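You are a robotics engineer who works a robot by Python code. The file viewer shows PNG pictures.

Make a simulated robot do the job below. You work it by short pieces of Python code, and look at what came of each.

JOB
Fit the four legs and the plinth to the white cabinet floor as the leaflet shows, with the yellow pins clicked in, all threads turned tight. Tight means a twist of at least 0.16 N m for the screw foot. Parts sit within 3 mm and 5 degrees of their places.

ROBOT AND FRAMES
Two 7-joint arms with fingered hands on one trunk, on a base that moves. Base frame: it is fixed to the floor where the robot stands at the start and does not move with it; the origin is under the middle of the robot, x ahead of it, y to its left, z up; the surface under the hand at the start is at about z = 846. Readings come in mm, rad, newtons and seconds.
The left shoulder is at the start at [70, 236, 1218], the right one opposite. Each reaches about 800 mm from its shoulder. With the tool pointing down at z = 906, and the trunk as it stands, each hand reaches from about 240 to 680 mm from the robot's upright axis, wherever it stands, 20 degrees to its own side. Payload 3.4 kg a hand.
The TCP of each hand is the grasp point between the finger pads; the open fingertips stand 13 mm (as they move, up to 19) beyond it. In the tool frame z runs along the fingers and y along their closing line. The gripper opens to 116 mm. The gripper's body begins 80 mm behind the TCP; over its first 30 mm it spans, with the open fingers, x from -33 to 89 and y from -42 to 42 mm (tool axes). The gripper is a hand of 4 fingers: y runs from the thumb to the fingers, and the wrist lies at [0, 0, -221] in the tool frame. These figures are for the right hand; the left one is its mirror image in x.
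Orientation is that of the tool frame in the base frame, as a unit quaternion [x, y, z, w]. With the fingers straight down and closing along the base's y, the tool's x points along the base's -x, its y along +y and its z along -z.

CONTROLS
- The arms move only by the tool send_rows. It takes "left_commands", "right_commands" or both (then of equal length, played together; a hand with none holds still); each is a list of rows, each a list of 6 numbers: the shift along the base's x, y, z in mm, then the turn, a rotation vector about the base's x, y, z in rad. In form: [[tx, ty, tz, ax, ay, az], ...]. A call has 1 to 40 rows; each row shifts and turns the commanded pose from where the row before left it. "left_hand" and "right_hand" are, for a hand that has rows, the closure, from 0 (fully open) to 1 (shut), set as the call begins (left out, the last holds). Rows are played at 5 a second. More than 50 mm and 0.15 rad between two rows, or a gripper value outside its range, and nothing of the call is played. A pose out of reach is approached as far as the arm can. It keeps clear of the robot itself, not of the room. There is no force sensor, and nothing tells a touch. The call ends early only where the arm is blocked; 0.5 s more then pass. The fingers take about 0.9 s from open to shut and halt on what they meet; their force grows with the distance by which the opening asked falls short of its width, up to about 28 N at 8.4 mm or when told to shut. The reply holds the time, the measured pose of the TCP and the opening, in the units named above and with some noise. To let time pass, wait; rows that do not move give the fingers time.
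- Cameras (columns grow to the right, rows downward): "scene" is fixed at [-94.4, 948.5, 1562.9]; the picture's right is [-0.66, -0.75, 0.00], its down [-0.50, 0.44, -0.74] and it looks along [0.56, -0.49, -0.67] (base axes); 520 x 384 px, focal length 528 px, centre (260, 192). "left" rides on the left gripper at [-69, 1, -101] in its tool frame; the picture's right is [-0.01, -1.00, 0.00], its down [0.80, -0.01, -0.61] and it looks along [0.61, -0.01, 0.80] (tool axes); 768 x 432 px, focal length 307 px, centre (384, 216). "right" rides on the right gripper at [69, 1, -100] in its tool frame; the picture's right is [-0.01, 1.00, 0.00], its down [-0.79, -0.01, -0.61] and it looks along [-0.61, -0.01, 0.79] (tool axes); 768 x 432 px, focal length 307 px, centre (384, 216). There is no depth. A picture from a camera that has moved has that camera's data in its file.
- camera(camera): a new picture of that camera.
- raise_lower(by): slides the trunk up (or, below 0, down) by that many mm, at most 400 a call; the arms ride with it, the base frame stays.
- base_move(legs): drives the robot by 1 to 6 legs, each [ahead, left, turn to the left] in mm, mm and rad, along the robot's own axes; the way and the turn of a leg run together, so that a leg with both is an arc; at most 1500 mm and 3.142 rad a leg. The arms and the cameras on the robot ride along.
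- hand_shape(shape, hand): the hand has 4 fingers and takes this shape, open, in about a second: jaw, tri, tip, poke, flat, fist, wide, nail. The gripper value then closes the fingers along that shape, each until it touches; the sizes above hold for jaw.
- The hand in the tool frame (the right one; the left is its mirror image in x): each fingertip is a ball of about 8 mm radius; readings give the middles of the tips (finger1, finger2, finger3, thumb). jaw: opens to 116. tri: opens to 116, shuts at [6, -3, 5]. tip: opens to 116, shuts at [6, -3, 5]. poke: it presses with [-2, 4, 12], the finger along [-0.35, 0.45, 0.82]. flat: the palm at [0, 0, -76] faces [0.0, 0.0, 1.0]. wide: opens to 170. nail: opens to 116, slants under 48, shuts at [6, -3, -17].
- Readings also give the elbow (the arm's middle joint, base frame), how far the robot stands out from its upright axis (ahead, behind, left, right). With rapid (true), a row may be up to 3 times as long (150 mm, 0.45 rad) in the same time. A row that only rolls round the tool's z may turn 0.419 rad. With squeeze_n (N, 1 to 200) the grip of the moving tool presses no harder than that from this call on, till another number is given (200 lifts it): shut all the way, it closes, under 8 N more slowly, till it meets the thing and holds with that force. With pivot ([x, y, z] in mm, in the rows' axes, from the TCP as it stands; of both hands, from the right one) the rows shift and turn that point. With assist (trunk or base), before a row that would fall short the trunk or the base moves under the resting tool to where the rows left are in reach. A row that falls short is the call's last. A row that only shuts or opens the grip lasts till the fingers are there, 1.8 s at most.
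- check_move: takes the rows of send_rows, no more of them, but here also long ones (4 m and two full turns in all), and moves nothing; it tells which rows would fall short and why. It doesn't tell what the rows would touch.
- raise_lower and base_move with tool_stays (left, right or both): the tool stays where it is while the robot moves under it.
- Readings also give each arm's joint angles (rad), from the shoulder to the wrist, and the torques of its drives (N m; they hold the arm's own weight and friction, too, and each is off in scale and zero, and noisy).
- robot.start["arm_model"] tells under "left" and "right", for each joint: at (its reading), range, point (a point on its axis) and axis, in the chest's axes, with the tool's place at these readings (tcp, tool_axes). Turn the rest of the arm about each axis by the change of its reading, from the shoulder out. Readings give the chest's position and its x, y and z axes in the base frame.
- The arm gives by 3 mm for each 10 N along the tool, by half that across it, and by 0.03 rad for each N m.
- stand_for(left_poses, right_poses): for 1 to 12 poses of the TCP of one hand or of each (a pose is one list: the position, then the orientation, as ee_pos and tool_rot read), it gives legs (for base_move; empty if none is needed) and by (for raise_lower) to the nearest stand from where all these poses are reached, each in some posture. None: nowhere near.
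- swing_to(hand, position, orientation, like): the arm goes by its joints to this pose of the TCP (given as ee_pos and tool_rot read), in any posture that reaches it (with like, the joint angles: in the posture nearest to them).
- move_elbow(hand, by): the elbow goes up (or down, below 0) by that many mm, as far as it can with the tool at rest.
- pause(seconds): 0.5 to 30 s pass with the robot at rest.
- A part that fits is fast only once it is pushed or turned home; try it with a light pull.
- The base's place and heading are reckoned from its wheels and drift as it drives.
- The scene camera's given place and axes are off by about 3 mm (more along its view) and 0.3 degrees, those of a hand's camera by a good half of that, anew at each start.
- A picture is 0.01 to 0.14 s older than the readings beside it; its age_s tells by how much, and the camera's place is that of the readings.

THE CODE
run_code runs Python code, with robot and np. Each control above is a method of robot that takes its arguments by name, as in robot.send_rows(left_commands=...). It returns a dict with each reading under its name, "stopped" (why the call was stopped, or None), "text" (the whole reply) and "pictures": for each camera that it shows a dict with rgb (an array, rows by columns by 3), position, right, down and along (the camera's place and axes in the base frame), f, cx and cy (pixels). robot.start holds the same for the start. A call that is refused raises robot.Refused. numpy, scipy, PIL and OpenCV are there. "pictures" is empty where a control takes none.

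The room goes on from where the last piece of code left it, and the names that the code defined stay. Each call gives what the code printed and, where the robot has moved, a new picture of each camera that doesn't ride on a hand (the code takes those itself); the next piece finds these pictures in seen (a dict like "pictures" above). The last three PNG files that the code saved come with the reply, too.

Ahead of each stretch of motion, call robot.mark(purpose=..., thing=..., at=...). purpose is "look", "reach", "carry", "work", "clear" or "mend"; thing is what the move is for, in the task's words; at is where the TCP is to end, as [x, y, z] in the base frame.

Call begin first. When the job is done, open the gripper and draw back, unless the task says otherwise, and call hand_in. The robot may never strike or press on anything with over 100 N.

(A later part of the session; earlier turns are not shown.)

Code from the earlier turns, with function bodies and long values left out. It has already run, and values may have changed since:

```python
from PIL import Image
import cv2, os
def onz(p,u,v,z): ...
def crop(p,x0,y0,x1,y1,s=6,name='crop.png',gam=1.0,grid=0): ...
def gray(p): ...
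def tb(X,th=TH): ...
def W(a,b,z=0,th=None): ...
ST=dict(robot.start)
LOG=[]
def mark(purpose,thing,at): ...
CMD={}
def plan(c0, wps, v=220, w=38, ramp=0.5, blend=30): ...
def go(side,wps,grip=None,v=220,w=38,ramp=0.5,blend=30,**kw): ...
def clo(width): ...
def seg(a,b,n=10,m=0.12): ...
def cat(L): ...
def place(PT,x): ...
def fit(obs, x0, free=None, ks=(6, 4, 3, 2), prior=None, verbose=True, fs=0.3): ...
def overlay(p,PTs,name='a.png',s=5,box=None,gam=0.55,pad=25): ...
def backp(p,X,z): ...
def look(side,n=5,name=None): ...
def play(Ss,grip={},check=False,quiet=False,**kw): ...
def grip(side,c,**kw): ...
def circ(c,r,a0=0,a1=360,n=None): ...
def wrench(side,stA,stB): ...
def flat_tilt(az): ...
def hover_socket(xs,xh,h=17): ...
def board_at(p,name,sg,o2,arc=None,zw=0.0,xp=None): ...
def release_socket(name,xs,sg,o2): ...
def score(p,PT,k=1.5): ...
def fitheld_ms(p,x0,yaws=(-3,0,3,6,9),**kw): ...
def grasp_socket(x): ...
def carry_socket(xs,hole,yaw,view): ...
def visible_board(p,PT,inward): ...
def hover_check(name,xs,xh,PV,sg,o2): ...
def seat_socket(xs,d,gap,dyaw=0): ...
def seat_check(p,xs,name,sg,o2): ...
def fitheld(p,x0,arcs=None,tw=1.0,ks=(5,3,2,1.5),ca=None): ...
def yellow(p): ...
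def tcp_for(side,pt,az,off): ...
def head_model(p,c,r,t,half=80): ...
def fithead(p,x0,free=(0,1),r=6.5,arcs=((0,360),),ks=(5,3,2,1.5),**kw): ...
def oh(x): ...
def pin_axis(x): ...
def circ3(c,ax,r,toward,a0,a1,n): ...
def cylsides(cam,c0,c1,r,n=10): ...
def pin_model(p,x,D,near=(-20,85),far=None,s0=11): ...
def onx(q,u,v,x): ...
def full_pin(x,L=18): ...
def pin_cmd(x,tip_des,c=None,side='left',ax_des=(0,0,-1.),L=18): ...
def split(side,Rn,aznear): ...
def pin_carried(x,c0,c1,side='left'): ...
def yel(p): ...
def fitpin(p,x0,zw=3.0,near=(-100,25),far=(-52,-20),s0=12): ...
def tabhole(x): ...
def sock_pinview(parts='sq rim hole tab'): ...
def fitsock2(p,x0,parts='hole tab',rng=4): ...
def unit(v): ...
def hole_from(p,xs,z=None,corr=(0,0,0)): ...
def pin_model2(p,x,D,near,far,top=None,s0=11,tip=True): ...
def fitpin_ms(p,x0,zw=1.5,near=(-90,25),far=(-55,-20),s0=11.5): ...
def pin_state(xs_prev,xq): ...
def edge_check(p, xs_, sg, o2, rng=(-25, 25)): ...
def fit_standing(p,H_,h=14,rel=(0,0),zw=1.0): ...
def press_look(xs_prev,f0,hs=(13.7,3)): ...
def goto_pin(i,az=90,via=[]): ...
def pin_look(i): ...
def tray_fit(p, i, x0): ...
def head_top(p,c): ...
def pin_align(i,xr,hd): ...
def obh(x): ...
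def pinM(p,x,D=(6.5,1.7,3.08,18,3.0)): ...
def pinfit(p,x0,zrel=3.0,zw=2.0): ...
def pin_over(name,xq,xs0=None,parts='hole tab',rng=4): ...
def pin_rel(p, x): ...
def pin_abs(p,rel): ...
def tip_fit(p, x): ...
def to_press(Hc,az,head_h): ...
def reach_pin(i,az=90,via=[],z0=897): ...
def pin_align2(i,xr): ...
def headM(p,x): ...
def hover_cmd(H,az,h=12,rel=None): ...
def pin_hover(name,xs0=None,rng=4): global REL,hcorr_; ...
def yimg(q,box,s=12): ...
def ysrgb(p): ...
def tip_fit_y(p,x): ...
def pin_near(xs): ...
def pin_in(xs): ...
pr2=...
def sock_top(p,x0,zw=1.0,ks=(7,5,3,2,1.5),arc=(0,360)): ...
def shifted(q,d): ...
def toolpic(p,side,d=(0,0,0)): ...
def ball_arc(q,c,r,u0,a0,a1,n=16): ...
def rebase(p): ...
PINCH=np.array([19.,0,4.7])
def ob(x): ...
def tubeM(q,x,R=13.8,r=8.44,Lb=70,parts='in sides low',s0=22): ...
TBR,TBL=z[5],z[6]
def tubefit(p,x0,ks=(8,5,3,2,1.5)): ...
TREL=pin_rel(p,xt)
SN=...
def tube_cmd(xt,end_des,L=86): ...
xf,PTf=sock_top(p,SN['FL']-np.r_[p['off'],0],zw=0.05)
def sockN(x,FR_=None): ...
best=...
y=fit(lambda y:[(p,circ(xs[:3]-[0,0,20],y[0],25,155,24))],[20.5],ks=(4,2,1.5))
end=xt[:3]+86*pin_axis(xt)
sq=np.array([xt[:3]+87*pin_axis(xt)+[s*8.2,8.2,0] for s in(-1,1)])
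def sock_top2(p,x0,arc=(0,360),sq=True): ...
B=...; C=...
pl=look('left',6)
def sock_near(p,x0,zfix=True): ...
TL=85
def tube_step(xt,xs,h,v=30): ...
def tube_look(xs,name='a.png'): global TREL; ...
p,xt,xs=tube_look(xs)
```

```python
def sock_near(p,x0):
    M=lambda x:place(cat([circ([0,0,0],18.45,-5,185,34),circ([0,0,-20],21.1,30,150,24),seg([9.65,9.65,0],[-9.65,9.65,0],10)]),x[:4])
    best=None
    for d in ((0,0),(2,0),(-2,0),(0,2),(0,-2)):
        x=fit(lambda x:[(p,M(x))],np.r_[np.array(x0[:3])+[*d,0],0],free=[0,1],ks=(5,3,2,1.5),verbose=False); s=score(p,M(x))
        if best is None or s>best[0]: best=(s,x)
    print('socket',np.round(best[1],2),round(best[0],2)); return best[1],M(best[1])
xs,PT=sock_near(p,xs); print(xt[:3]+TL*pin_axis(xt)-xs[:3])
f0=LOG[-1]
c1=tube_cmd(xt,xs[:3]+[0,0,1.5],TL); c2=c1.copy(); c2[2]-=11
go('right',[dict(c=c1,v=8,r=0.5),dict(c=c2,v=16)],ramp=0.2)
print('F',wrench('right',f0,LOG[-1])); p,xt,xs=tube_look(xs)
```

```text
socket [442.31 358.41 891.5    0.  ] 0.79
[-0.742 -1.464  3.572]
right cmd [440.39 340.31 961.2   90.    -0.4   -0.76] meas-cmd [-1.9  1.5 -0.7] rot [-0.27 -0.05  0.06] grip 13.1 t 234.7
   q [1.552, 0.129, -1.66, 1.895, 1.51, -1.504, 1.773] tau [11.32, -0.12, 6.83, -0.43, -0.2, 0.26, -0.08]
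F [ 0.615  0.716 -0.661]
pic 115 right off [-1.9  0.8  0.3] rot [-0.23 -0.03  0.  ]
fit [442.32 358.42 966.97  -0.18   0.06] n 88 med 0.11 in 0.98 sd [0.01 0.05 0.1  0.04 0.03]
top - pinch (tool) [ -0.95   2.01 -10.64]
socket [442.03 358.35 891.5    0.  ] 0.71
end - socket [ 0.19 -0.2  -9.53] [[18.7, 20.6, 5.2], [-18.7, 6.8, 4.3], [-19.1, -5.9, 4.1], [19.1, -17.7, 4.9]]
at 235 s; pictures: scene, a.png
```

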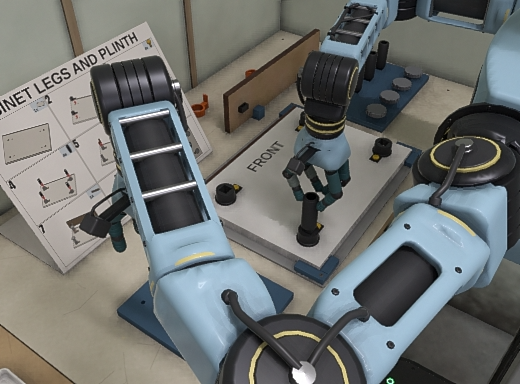

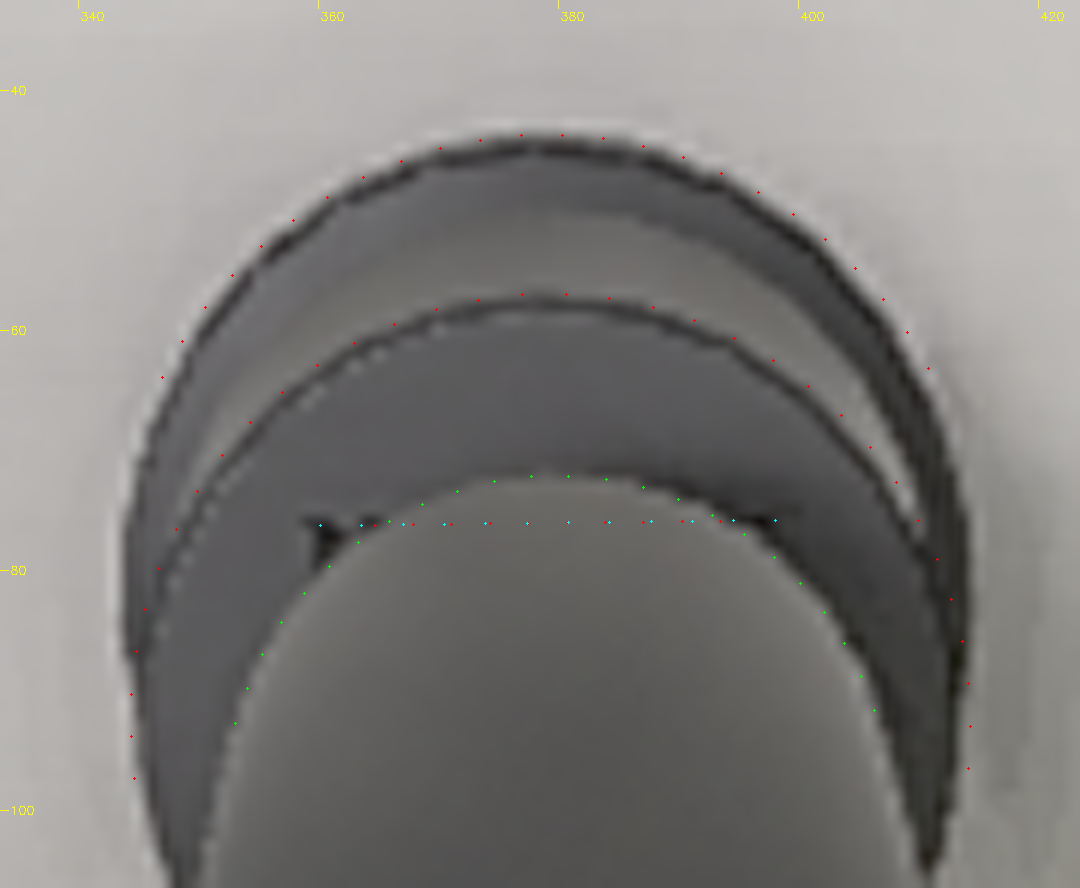

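```python
c=CMD['right'].copy(); c[2]-=15
mark('work','tube',W(*c[:3]))
go('right',[c],v=16,ramp=0.3,squeeze_n=20)
print('F',wrench('right',f0,LOG[-1])); p,xt,xs=tube_look(xs+[0,0,-1.5,0]); print(p['off'])
pl=look('left',6); crop(pl,310,250,400,390,s=8,name='c.png',gam=0.6,grid=10)
```

```text
right cmd [440.39 340.31 946.2   90.    -0.4   -0.76] meas-cmd [-1.3  2.   1.3] rot [-0.02 -0.    0.06] grip 13.8 t 236.8
   q [1.527, 0.129, -1.684, 1.894, 1.478, -1.482, 1.773] tau [9.84, 0.63, 4.72, 1.0, 0.12, -0.09, -0.06]
F [-0.856 -1.499 -5.073]
pic 116 right off [-1.8  1.   1. ] rot [ 0.02 -0.05 -0.01]
fit [442.29 357.69 954.02   0.25  -0.06] n 87 med 0.093 in 0.97 sd [0.01 0.04 0.08 0.03 0.02]
top - pinch (tool) [ -1.67   2.01 -12.61]
socket [442.16 358.63 890.     0.  ] 0.72
end - socket [  0.22  -0.58 -20.98] [[19.4, 19.5, 3.3], [-18.6, 5.2, 4.5], [-18.9, -5.0, 3.4], [18.8, -17.2, 3.5]]
[-1.768  1.023  1.027]
pic 117 left off [0.9 0.3 0.7] rot [ 0.08  0.06 -0.08]
at 237 s; pictures: scene, a.png, c.png
```

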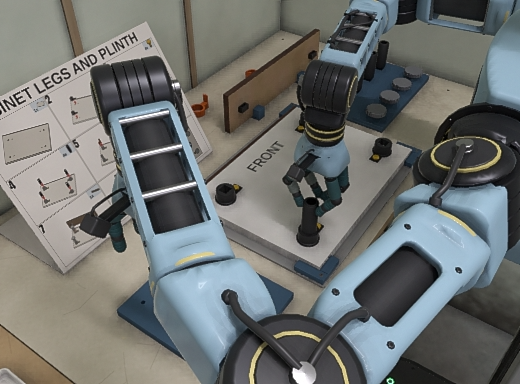

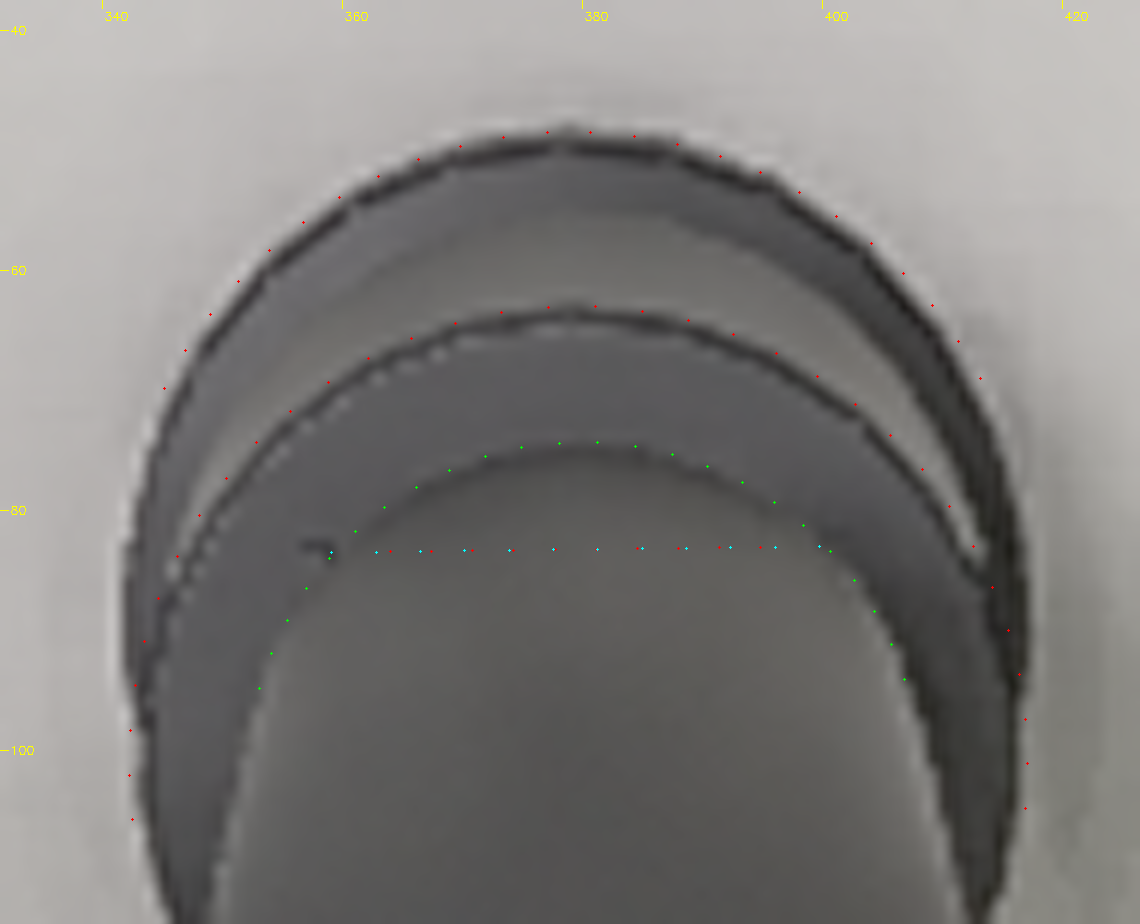

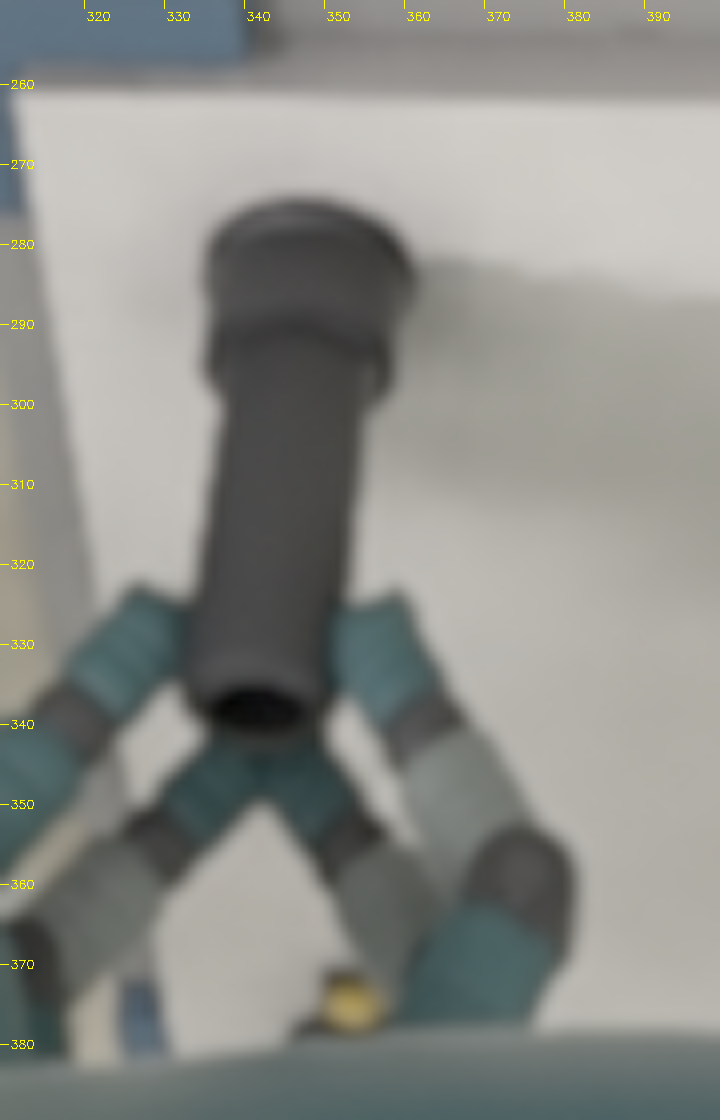

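```python
c=CMD['right'].copy(); c[2]-=5.5
go('right',[c],v=14,ramp=0.25)
print('F',wrench('right',f0,LOG[-1])); p2,xt2,xs2=tube_look(xs+[0,0,-3.5,0]); print(p2['off'])
pl2=look('left',6); Image.fromarray(np.concatenate([crop(q,320,265,375,350,s=10,name=None,gam=0.6,grid=10) for q in (pl,pl2)],1)).save('c.png')
```

```text
right cmd [440.39 340.31 940.7   90.    -0.4   -0.76] meas-cmd [-1.3  2.5  4.5] rot [ 0.28 -0.2   0.06] grip 14.0 t 238.0
   q [1.522, 0.129, -1.688, 1.892, 1.47, -1.473, 1.773] tau [7.51, 0.34, 1.44, 0.47, 0.08, -0.18, -0.15]
F [ -0.525  -1.516 -15.059]
pic 118 right off [-2.   2.4  5. ] rot [ 0.26 -0.14  0.01]
fit [442.83 356.84 950.9    0.01   0.09] n 85 med 0.104 in 0.94 sd [0.01 0.05 0.09 0.04 0.02]
top - pinch (tool) [ -2.49   2.6  -14.9 ]
socket [442.46 357.43 886.5    0.  ] 0.69
end - socket [  0.23  -0.57 -20.6 ] [[19.4, 19.5, 3.3], [-18.6, 5.2, 4.5], [-18.9, -5.0, 3.4], [19.1, -15.3, 4.2]]
[-2.018  2.351  5.03 ]
pic 119 left off [ 0.4 -0.3  0.7] rot [ 0.02  0.09 -0.08]
at 238 s; pictures: scene, a.png, c.png
```

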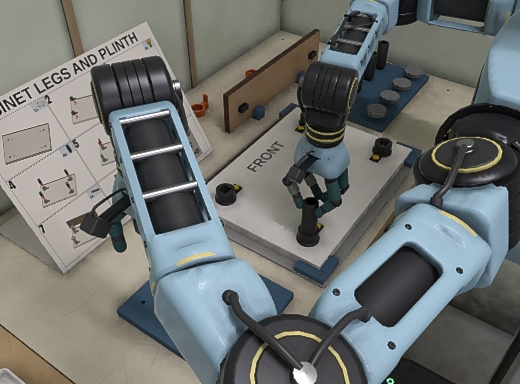

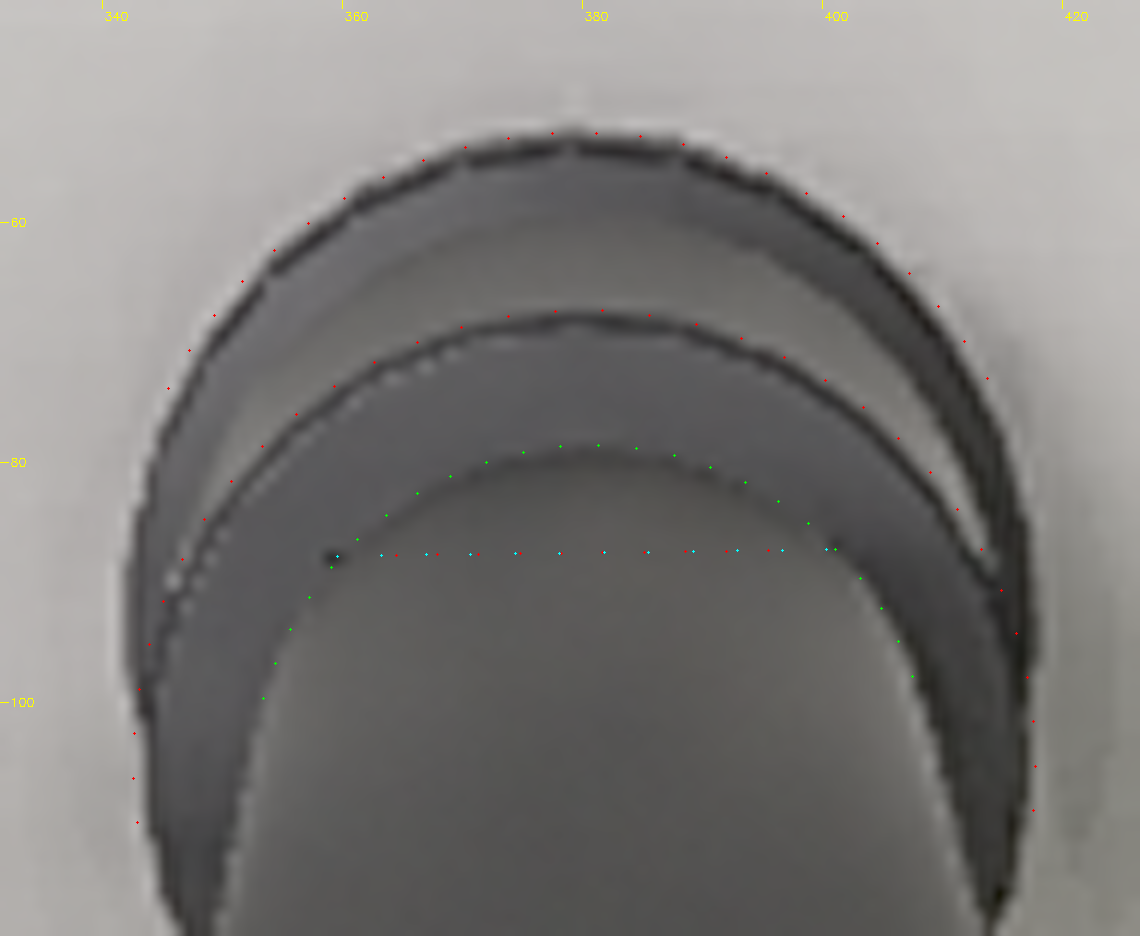

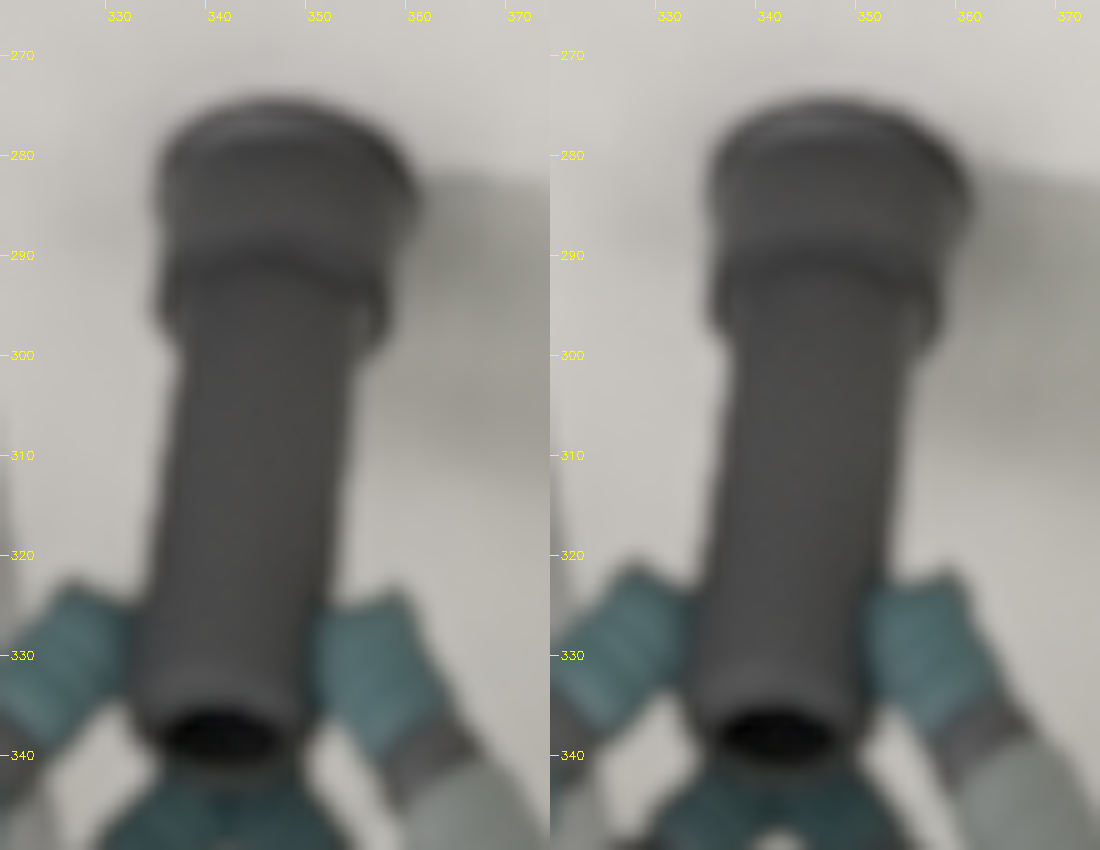

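```python
c=CMD['right'].copy(); c[2]=951.0
go('right',[c],v=20,ramp=0.25,squeeze_n=10)
print('F',wrench('right',f0,LOG[-1])); p3,xt3,xs3=tube_look(np.r_[xs[:2],891.5,0]); print(p3['off'],'top z',xt3[2]+p3['off'][2])
pl3=look('left',6); Image.fromarray(np.concatenate([crop(q,320,265,375,350,s=10,name=None,gam=0.6,grid=10) for q in (pl2,pl3)],1)).save('c.png')
```

```text
right cmd [440.39 340.31 951.    90.    -0.4   -0.76] meas-cmd [-0.9  0.2  0.2] rot [-0.41  0.13  0.05] grip 12.3 t 239.2
   q [1.531, 0.126, -1.676, 1.888, 1.485, -1.491, 1.772] tau [12.57, -0.11, 7.14, 0.03, -0.07, 0.06, -0.15]
F [ 0.149 -0.452  2.622]
pic 120 right off [-1.4  0.3 -0.2] rot [-0.33  0.11 -0.04]
fit [441.94 356.44 958.83   0.71  -0.34] n 88 med 0.137 in 0.93 sd [0.02 0.07 0.12 0.06 0.03]
top - pinch (tool) [ -2.96   1.63 -12.72]
socket [442.14 357.98 891.5    0.  ] 0.69
end - socket [  0.31  -0.48 -17.66] [[19.4, 19.5, 3.3], [-18.6, 5.7, 3.4], [-18.5, -5.1, 3.9], [19.0, -18.3, 4.3]]
[-1.406  0.332 -0.159] top z 958.6722998792537
pic 121 left off [ 0.9 -0.3  0.9] rot [ 0.02  0.1  -0.09]
at 239 s; pictures: scene, a.png, c.png
```

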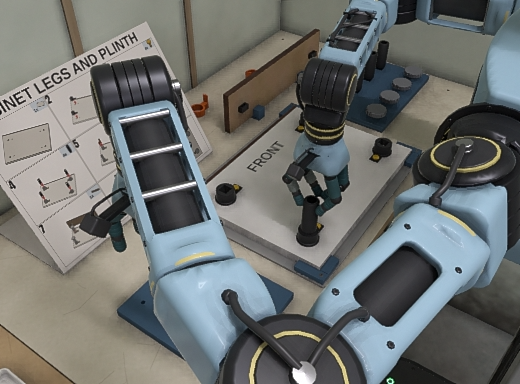

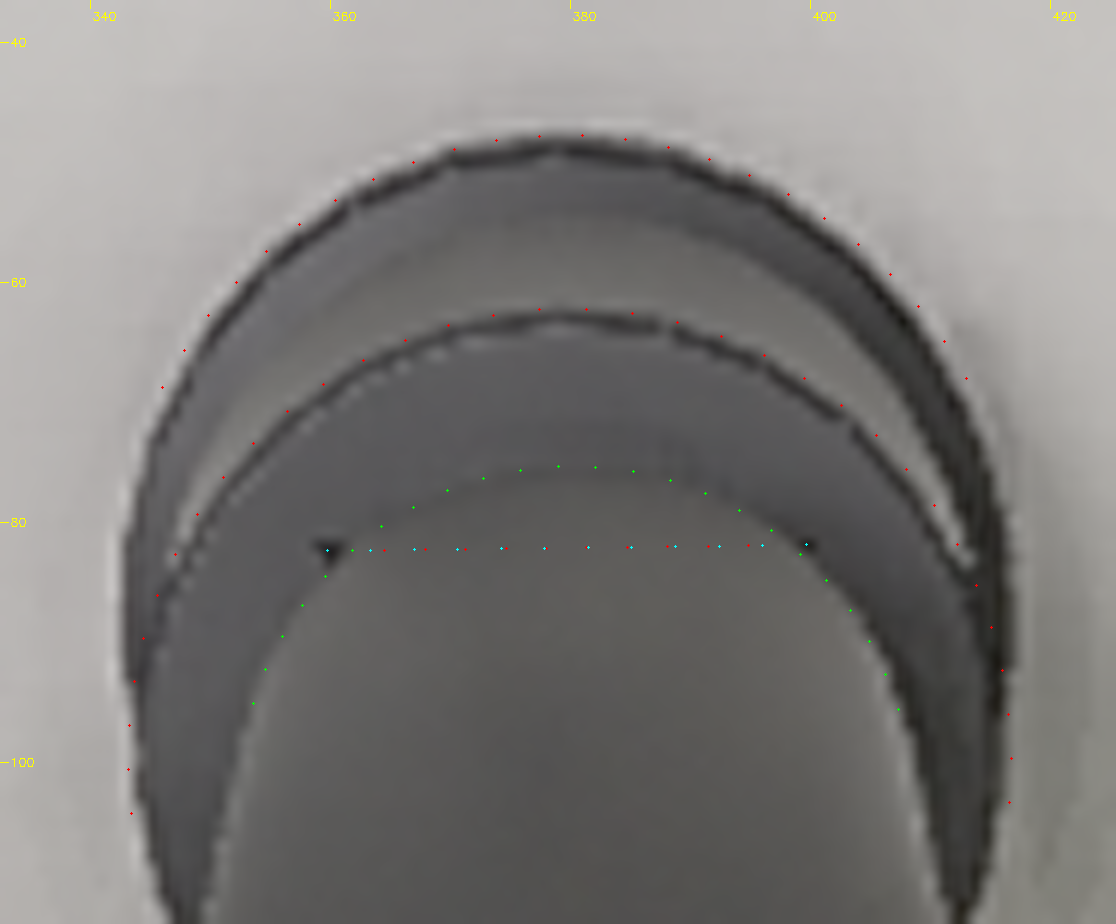

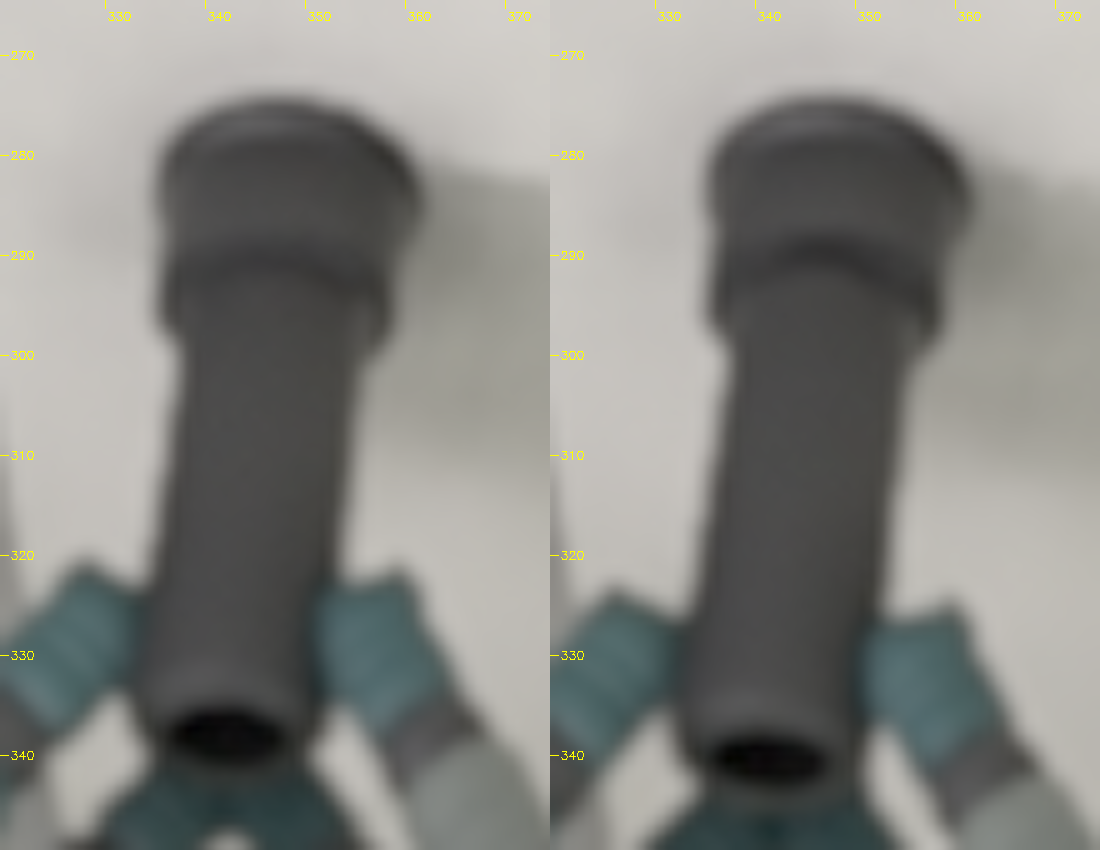

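```python
c=CMD['right'].copy(); c[2]=933.5; c[1]-=0.8
go('right',[c],v=22,ramp=0.25,squeeze_n=200)
print('F',wrench('right',f0,LOG[-1]),ST['right_fingertips'])
pl4=look('left',8)
def shift(pa,pb,box):
    g=lambda q:gray(q)[box[1]:box[3],box[0]:box[2]].astype(np.float32)
    M=np.eye(2,3,dtype=np.float32); cv2.findTransformECC(g(pa),g(pb),M,cv2.MOTION_TRANSLATION,(3,100,1e-6),None,1); return M[:,2]
for q in (pl,pl3,pl4): print('top',shift(pl2,q,[336,331,350,344]),'socket',shift(pl2,q,[330,270,366,286]))
p4=look('right',4); xt4=tubefit(p4,pin_abs(p4,TREL)+[0,0,4,0,0]); print('top z',xt4[2]+p4['off'][2])
Image.fromarray(np.concatenate([crop(q,320,265,375,350,s=10,name=None,gam=0.6,grid=10) for q in (pl2,pl4)],1)).save('c.png')
crop(pr2,640,150,768,420,s=5,name='a.png',gam=1.0)
```

```text
right cmd [440.39 339.51 933.5   90.    -0.4   -0.76] meas-cmd [-1.2  3.4  7.2] rot [ 0.69 -0.17 -0.03] grip 13.7 t 241.1
   q [1.51, 0.134, -1.695, 1.894, 1.452, -1.464, 1.772] tau [6.2, 1.46, -1.54, 0.03, 0.54, -0.9, -0.08]
F [ -1.227  -5.235 -20.685] [[18.7, 18.9, 3.9], [-18.8, 4.4, 3.5], [-18.8, -4.5, 3.5], [17.8, -15.2, 3.4]]
pic 122 left off [-0.6  0.2  0.7] rot [ 0.01  0.09 -0.08]
top [-0.504  0.055] socket [-0.235  0.146]
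top [-1.001  2.509] socket [ 0.05  -0.046]
top [0.261 1.266] socket [0.217 0.503]
pic 123 right off [-2.   3.6  7.3] rot [ 0.68 -0.18 -0.03]
fit [440.43 363.46 965.66  -0.48   0.17] n 64 med 0.691 in 0.53 sd [0.19 0.56 0.89 0.46 0.29]
top - pinch (tool) [  5.11   0.55 -36.74]
top z 972.993009053672
at 241 s; pictures: scene, c.png, a.png
```

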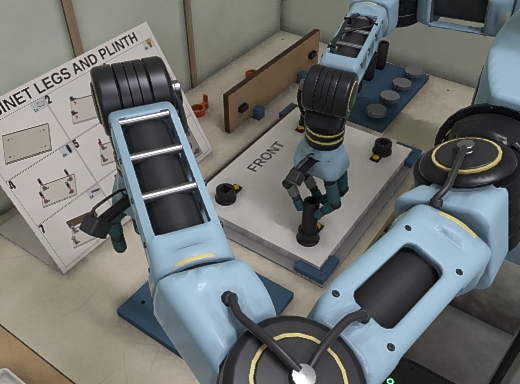

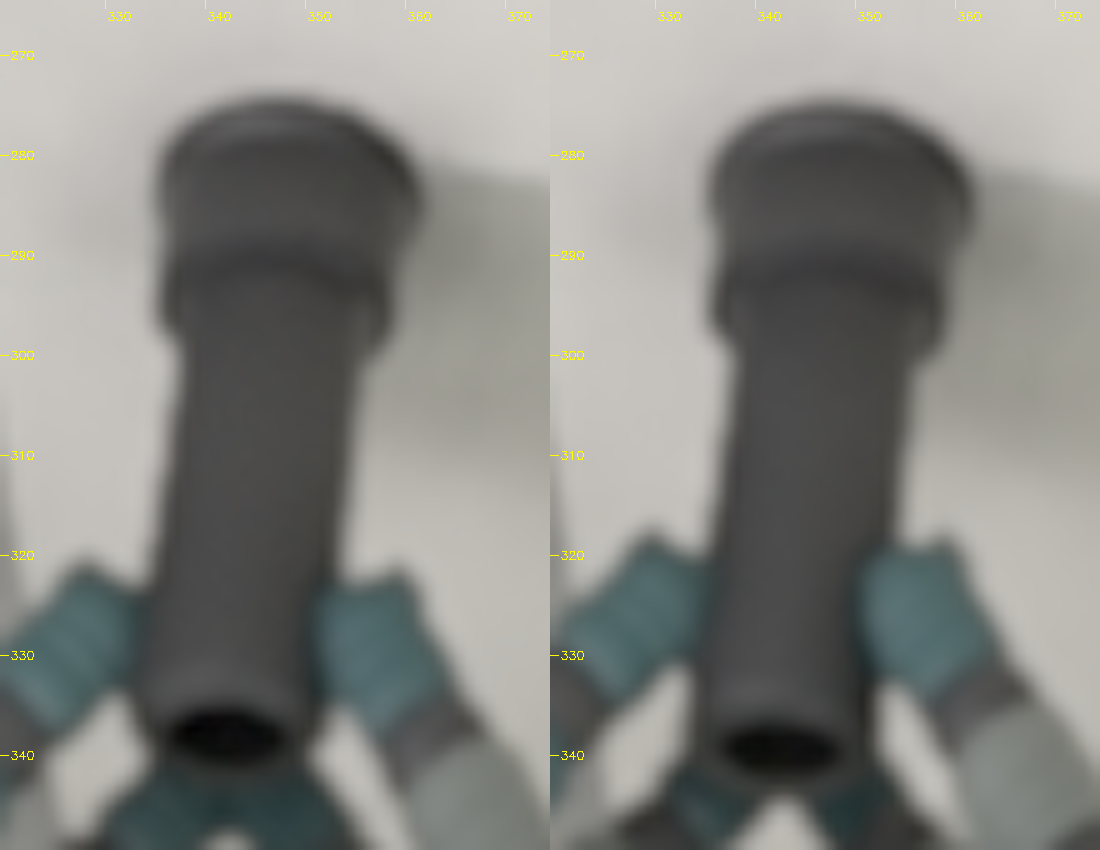

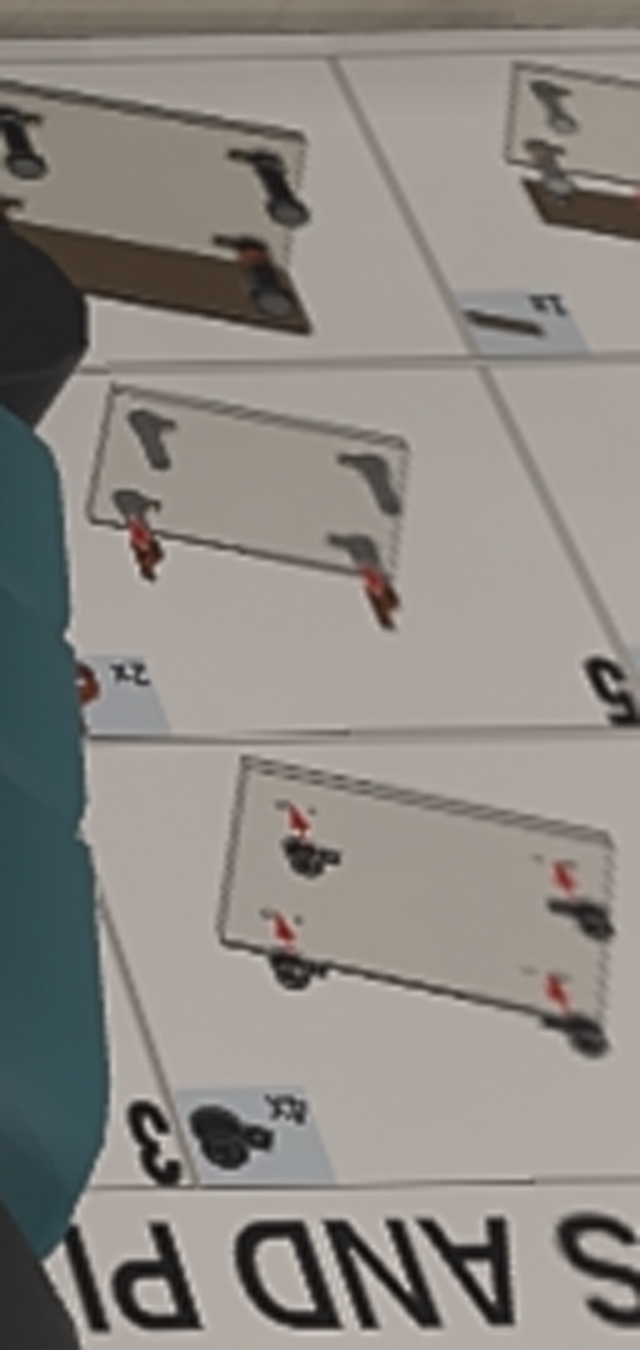

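```python
x0=np.r_[442.5,355.0,955.5-7.3,0,0]
xt4=tubefit(p4,x0); print('top z',xt4[2]+p4['off'][2])
xs4,PT=sock_near(p4,np.r_[442.4,356.5,883.5,0]); print(xt4[:3]+TBL*pin_axis(xt4)-xs4[:3])
overlay(p4,[tubeM(p4,xt4,TBR,8.44,TBL),PT],'a.png',s=6,pad=30,gam=0.55)
```

```text
fit [442.78 352.6  948.98   2.     0.02] n 85 med 0.095 in 0.95 sd [0.01 0.05 0.08 0.03 0.02]
top - pinch (tool) [ -5.83   2.64 -20.08]
top z 956.3109282409674
socket [442.51 355.44 883.5    0.  ] 0.74
[ 0.246 -0.567  0.231]
at 241 s; pictures: a.png
```

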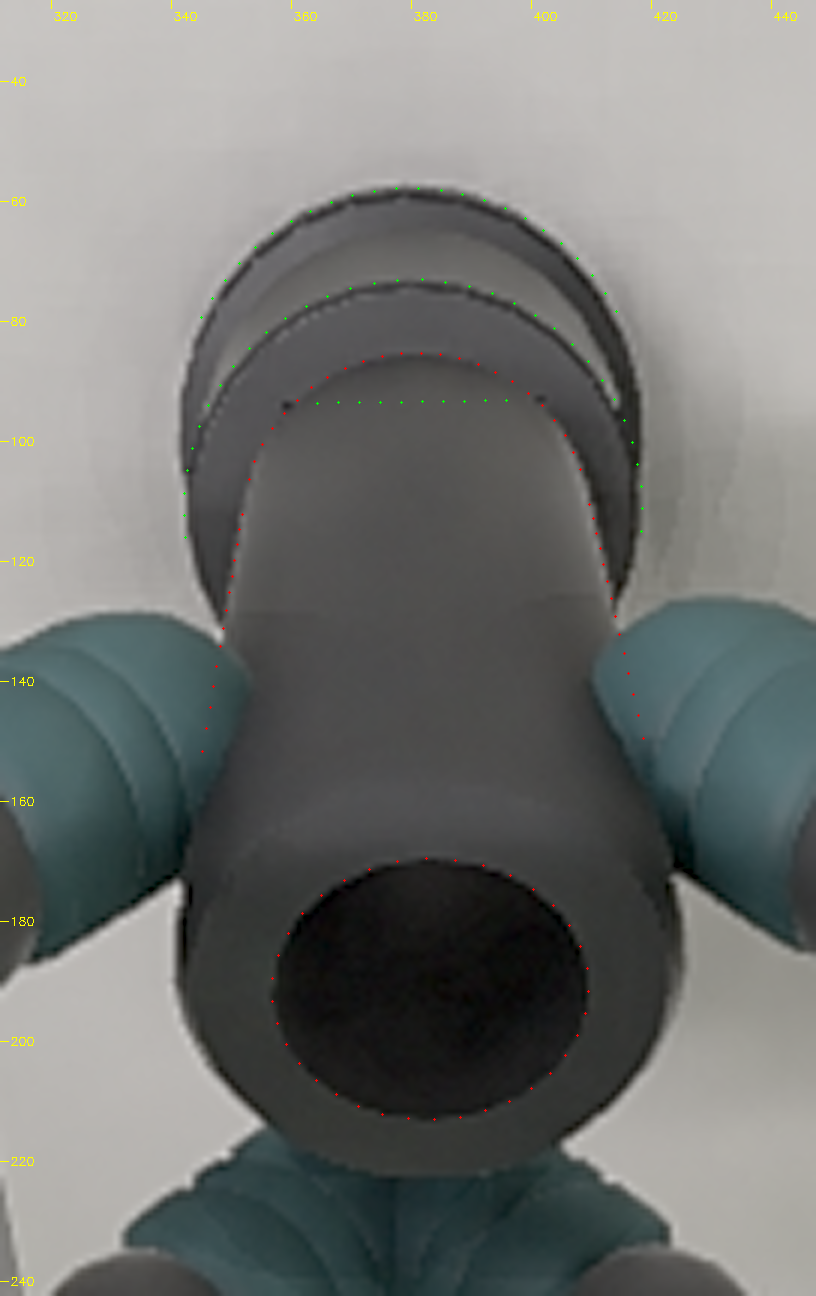

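```python
TUBES=[np.array([605.9+0.1*i,-87.0-70.5*i,931.7]) for i in range(4)]
def tube_reach(i,first=0.25):
    c=CMD['right']; t=tcp_for('right',TUBES[i]-[0,0,11],90,PINCH)
    wps=[dict(c=[c[0],c[1],990,90,0,0],v=110,r=22),dict(c=[t[0],t[1],985,90,0,0],r=28),dict(c=[*t,90,0,0],v=90)]
    S=plan(c,wps,v=230,w=41,ramp=0.5); r=play({'right':S},check=True,quiet=True)
    assert 'every row is in reach' in r['text'], r['text']
    mark('reach','tube',W(*t)); play({'right':S},{'right':clo(40)},squeeze_n=8); print('elbow',tb(np.array(ST['right_elbow'])))
    return tube_align(i)
def tube_align(i):
    p=look('right',4)
    x=fit(lambda x:[(p,tubeM(p,x,TBR,8.44,TBL,'in'))],np.r_[TUBES[i],0,0],free=[0,1],ks=(9,6,4),verbose=False)
    x=fit(lambda x:[(p,tubeM(p,x,TBR,8.44,TBL,s0=4))],x,ks=(3,2,1.5))
    e=x[:3]-(p['cmd'][:3]+p['Rt']@PINCH); print('top - pinch',np.round(e,2)); overlay(p,[tubeM(p,x,TBR,8.44,TBL,s0=4)],'a.png',s=4,pad=60); return p,x,e
p,xt,e=tube_reach(1)
```

```text
18 rows: every row is in reach
right fingertips at the last pose, as now bent (base frame): [[643.0, -1.0, 921.0], [639.0, -41.0, 921.0], [629.0, -43.0, 921.0], [610.0, -10.0, 922.0]]
right cmd [ 606.  -176.5  925.4   90.     0.     0. ] meas-cmd [-2.2  1.8 -0.2] rot [-0.16  0.02 -0.03] grip 40.2 t 246.0
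   q [1.461, 1.258, -1.649, 1.452, 1.555, -1.384, 0.199] tau [10.75, 2.01, 6.78, 0.19, 0.02, 0.07, -0.06]
elbow [ 302.595 -203.345 1203.6  ]
pic 124 right off [-3.2  2.   0. ] rot [-0.1  -0.01 -0.06]
fit [ 608.11 -157.72  931.38   -0.04   -0.05] n 88 med 0.081 in 0.99 sd [0.01 0.03 0.06 0.03 0.02]
top - pinch [ 2.09 -0.21 10.71]
at 246 s; pictures: scene, a.png
```

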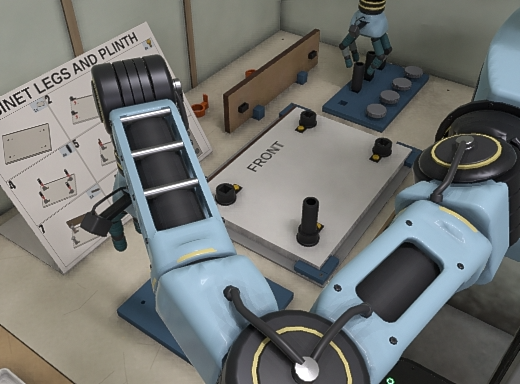

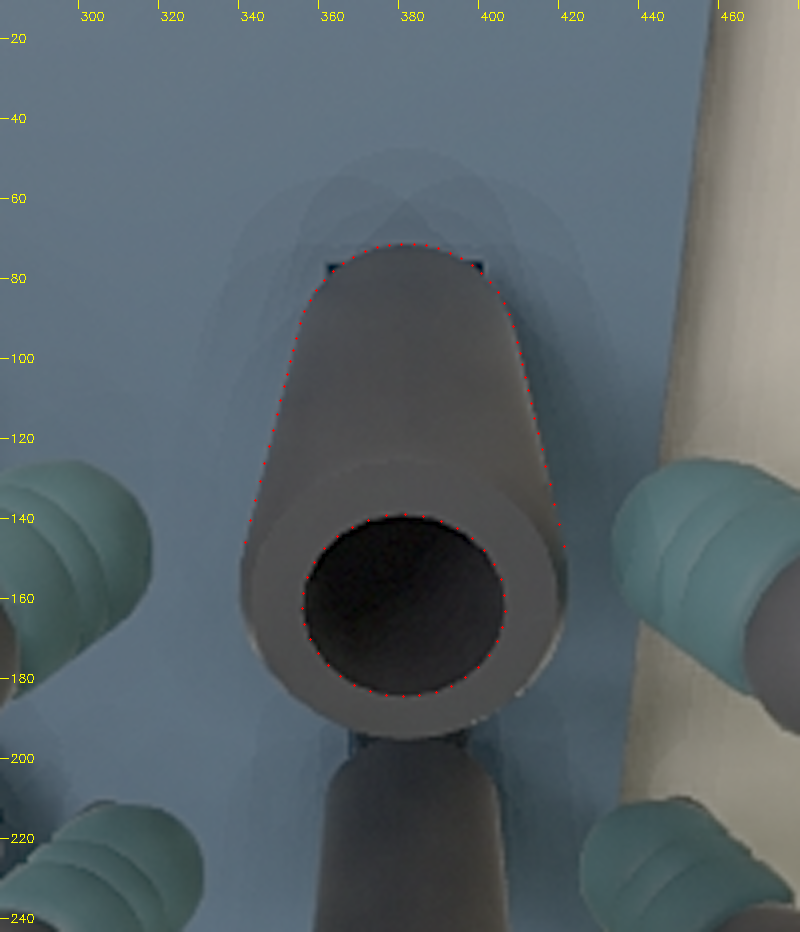

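```python
SN={'BL':np.array([442.2,358.2,890.5,0]),'FL':np.array([626.0,357.5,890.5,0]),'FR':np.array([625.5,47.5,890.5,0]),'BR':np.array([441.5,47.8,890.5,0])}
def tube_take(name,e):
    global TREL
    grip('right',1.0,squeeze_n=8); f=np.array(ST['right_fingertips']); print(f.tolist())
    assert 36<f[0,1]-f[3,1]<44
    TREL=(PINCH+[e[1],2.2,-e[2]],np.array([0,0,1.]))
    c0=CMD['right'].copy(); t=tcp_for('right',SN[name][:3]+[0,0,7],90,TREL[0]+[0,0,TL]); cT=np.r_[t,90,0,0]
    wps=[dict(c=[c0[0],c0[1],c0[2]+22,90,0,0],v=70,r=3),dict(c=[c0[0],c0[1]+4,1000,90,0,0],v=150,r=28),dict(c=[cT[0],cT[1]-4,1002,90,0,0],r=20),dict(c=cT,v=80)]
    S=plan(c0,wps,v=210,w=41,ramp=0.55); r=play({'right':S},check=True,quiet=True); assert 'every row is in reach' in r['text'], r['text']
    mark('carry','tube',W(*(t-[0,0,27]))); play({'right':S},squeeze_n=6)
    return tube_look(SN[name])
p,xt,xs=tube_take('FL',e)
```

```text
right cmd [ 606.  -176.5  925.4   90.     0.     0. ] meas-cmd [-2.3  1.8 -0.2] rot [-0.16  0.02 -0.03] grip 19.0 t 247.5
   q [1.461, 1.258, -1.649, 1.452, 1.557, -1.384, 0.199] tau [10.66, 0.83, 6.62, 0.75, 0.02, 0.13, -0.11]
[[19.1, 23.6, 4.0], [-19.2, 13.5, 3.5], [-18.9, -9.0, 4.6], [19.1, -19.3, 4.1]]
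18 rows: every row is in reach
right fingertips at the last pose, as now bent (base frame): [[541.0, 505.0, 973.0], [540.0, 466.0, 973.0], [518.0, 460.0, 972.0], [499.0, 495.0, 972.0]]
right cmd [623.8  338.71 976.49  90.     0.     0.  ] meas-cmd [-2.   1.1  1. ] rot [-0.32  0.04 -0.03] grip 17.2 t 252.5
   q [1.578, 0.0, -1.641, 1.138, 1.602, -1.511, 1.138] tau [16.0, 0.6, 6.18, 0.67, 0.04, 0.1, -0.13]
pic 125 right off [-3.3  0.9  1.1] rot [-0.22  0.02 -0.03]
fit [626.92 356.37 982.84   0.32   1.06] n 86 med 0.094 in 0.97 sd [0.01 0.04 0.08 0.03 0.02]
top - pinch (tool) [ -1.36   3.1  -11.12]
socket [628.4 357.5 890.5   0. ] 0.85
end - socket [-3.06 -0.66  7.36] [[19.7, 21.7, 4.2], [-18.7, 8.3, 3.0], [-19.0, -2.3, 3.5], [18.2, -17.4, 4.1]]
at 252 s; pictures: scene, a.png
```

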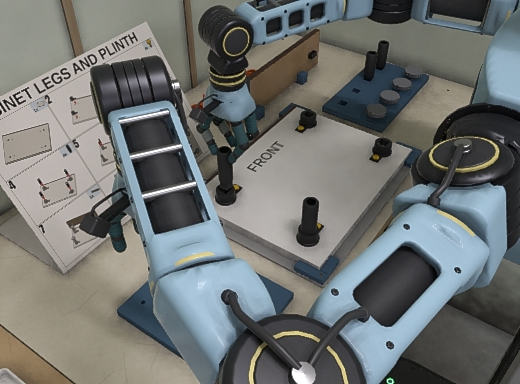

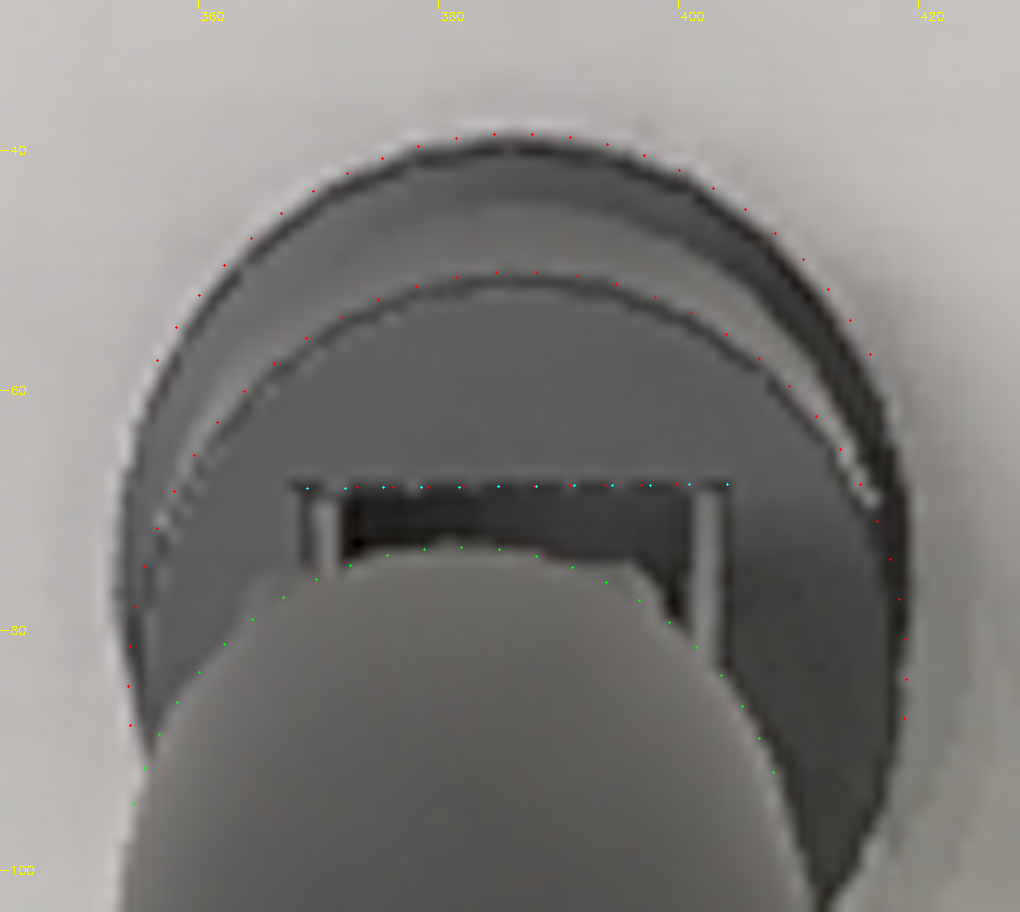

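```python
def tube_insert(xt,xs):
    global f0
    end=xt[:3]+TL*pin_axis(xt)
    if np.abs((end-xs[:3])[:2]).max()>1.2 or np.abs(xt[3:5]).max()>1.5:
        tube_step(xt,xs,3.0); p,xt,xs=tube_look(xs,'b.png'); end=xt[:3]+TL*pin_axis(xt)
    if np.abs((end-xs[:3])[:2]).max()>2.2: print('not lined up'); return p,xt,xs
    f0=LOG[-1]
    c1=tube_cmd(xt,xs[:3]+[0,0,1.5],TL); c2=c1.copy(); c2[2]-=8; c3=c1.copy(); c3[2]-=24.5
    go('right',[dict(c=c1,v=12,r=0.5),dict(c=c2,v=16,r=0.5),dict(c=c3,v=25)],ramp=0.2,squeeze_n=8)
    print('F',wrench('right',f0,LOG[-1])); p,xt,xs=tube_look(xs-[0,0,1,0]); print('top z',xt[2]+p['off'][2]); return p,xt,xs
p,xt,xs=tube_insert(xt,xs)
```

```text
right cmd [625.4  339.8  972.19  90.    -0.32  -1.06] meas-cmd [-2.3  0.9  1.5] rot [-0.21  0.07  0.06] grip 17.2 t 253.3
   q [1.574, -0.003, -1.649, 1.14, 1.587, -1.499, 1.145] tau [15.9, 0.58, 5.99, 0.72, -0.01, 0.15, -0.06]
pic 126 right off [-2.7  1.4  1.1] rot [-0.16  0.09  0.08]
fit [628.36 357.43 978.49   0.27   0.11] n 87 med 0.096 in 0.95 sd [0.01 0.05 0.09 0.03 0.02]
top - pinch (tool) [ -1.43   3.1  -11.1 ]
socket [628.28 357.81 890.5    0.  ] 0.85
end - socket [-0.08  0.01  2.99] [[19.7, 21.7, 4.2], [-18.7, 8.3, 3.0], [-19.0, -2.3, 3.5], [18.2, -17.4, 4.1]]
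right cmd [625.33 340.16 946.27  90.    -0.59  -1.17] meas-cmd [-1.6  1.3  2.1] rot [-0.13  0.03 -0.03] grip 16.7 t 255.2
   q [1.529, -0.016, -1.669, 1.117, 1.553, -1.463, 1.138] tau [13.77, -0.13, 4.62, 0.4, -0.17, 0.05, -0.11]
F [ 0.385 -0.043 -4.977]
pic 127 right off [-2.6  0.5  2.6] rot [-0.06  0.07 -0.06]
fit [627.92 357.76 953.66  -0.11   0.02] n 88 med 0.097 in 0.97 sd [0.01 0.05 0.09 0.03 0.02]
top - pinch (tool) [ -1.48   2.72 -12.24]
socket [627.58 357.99 889.5    0.  ] 0.71
end - socket [  0.32  -0.39 -20.84] [[18.7, 21.2, 4.6], [-18.7, 8.3, 3.0], [-19.0, -2.3, 3.5], [18.2, -17.4, 4.1]]
top z 956.2810595268817
at 255 s; pictures: scene, b.png, a.png
```

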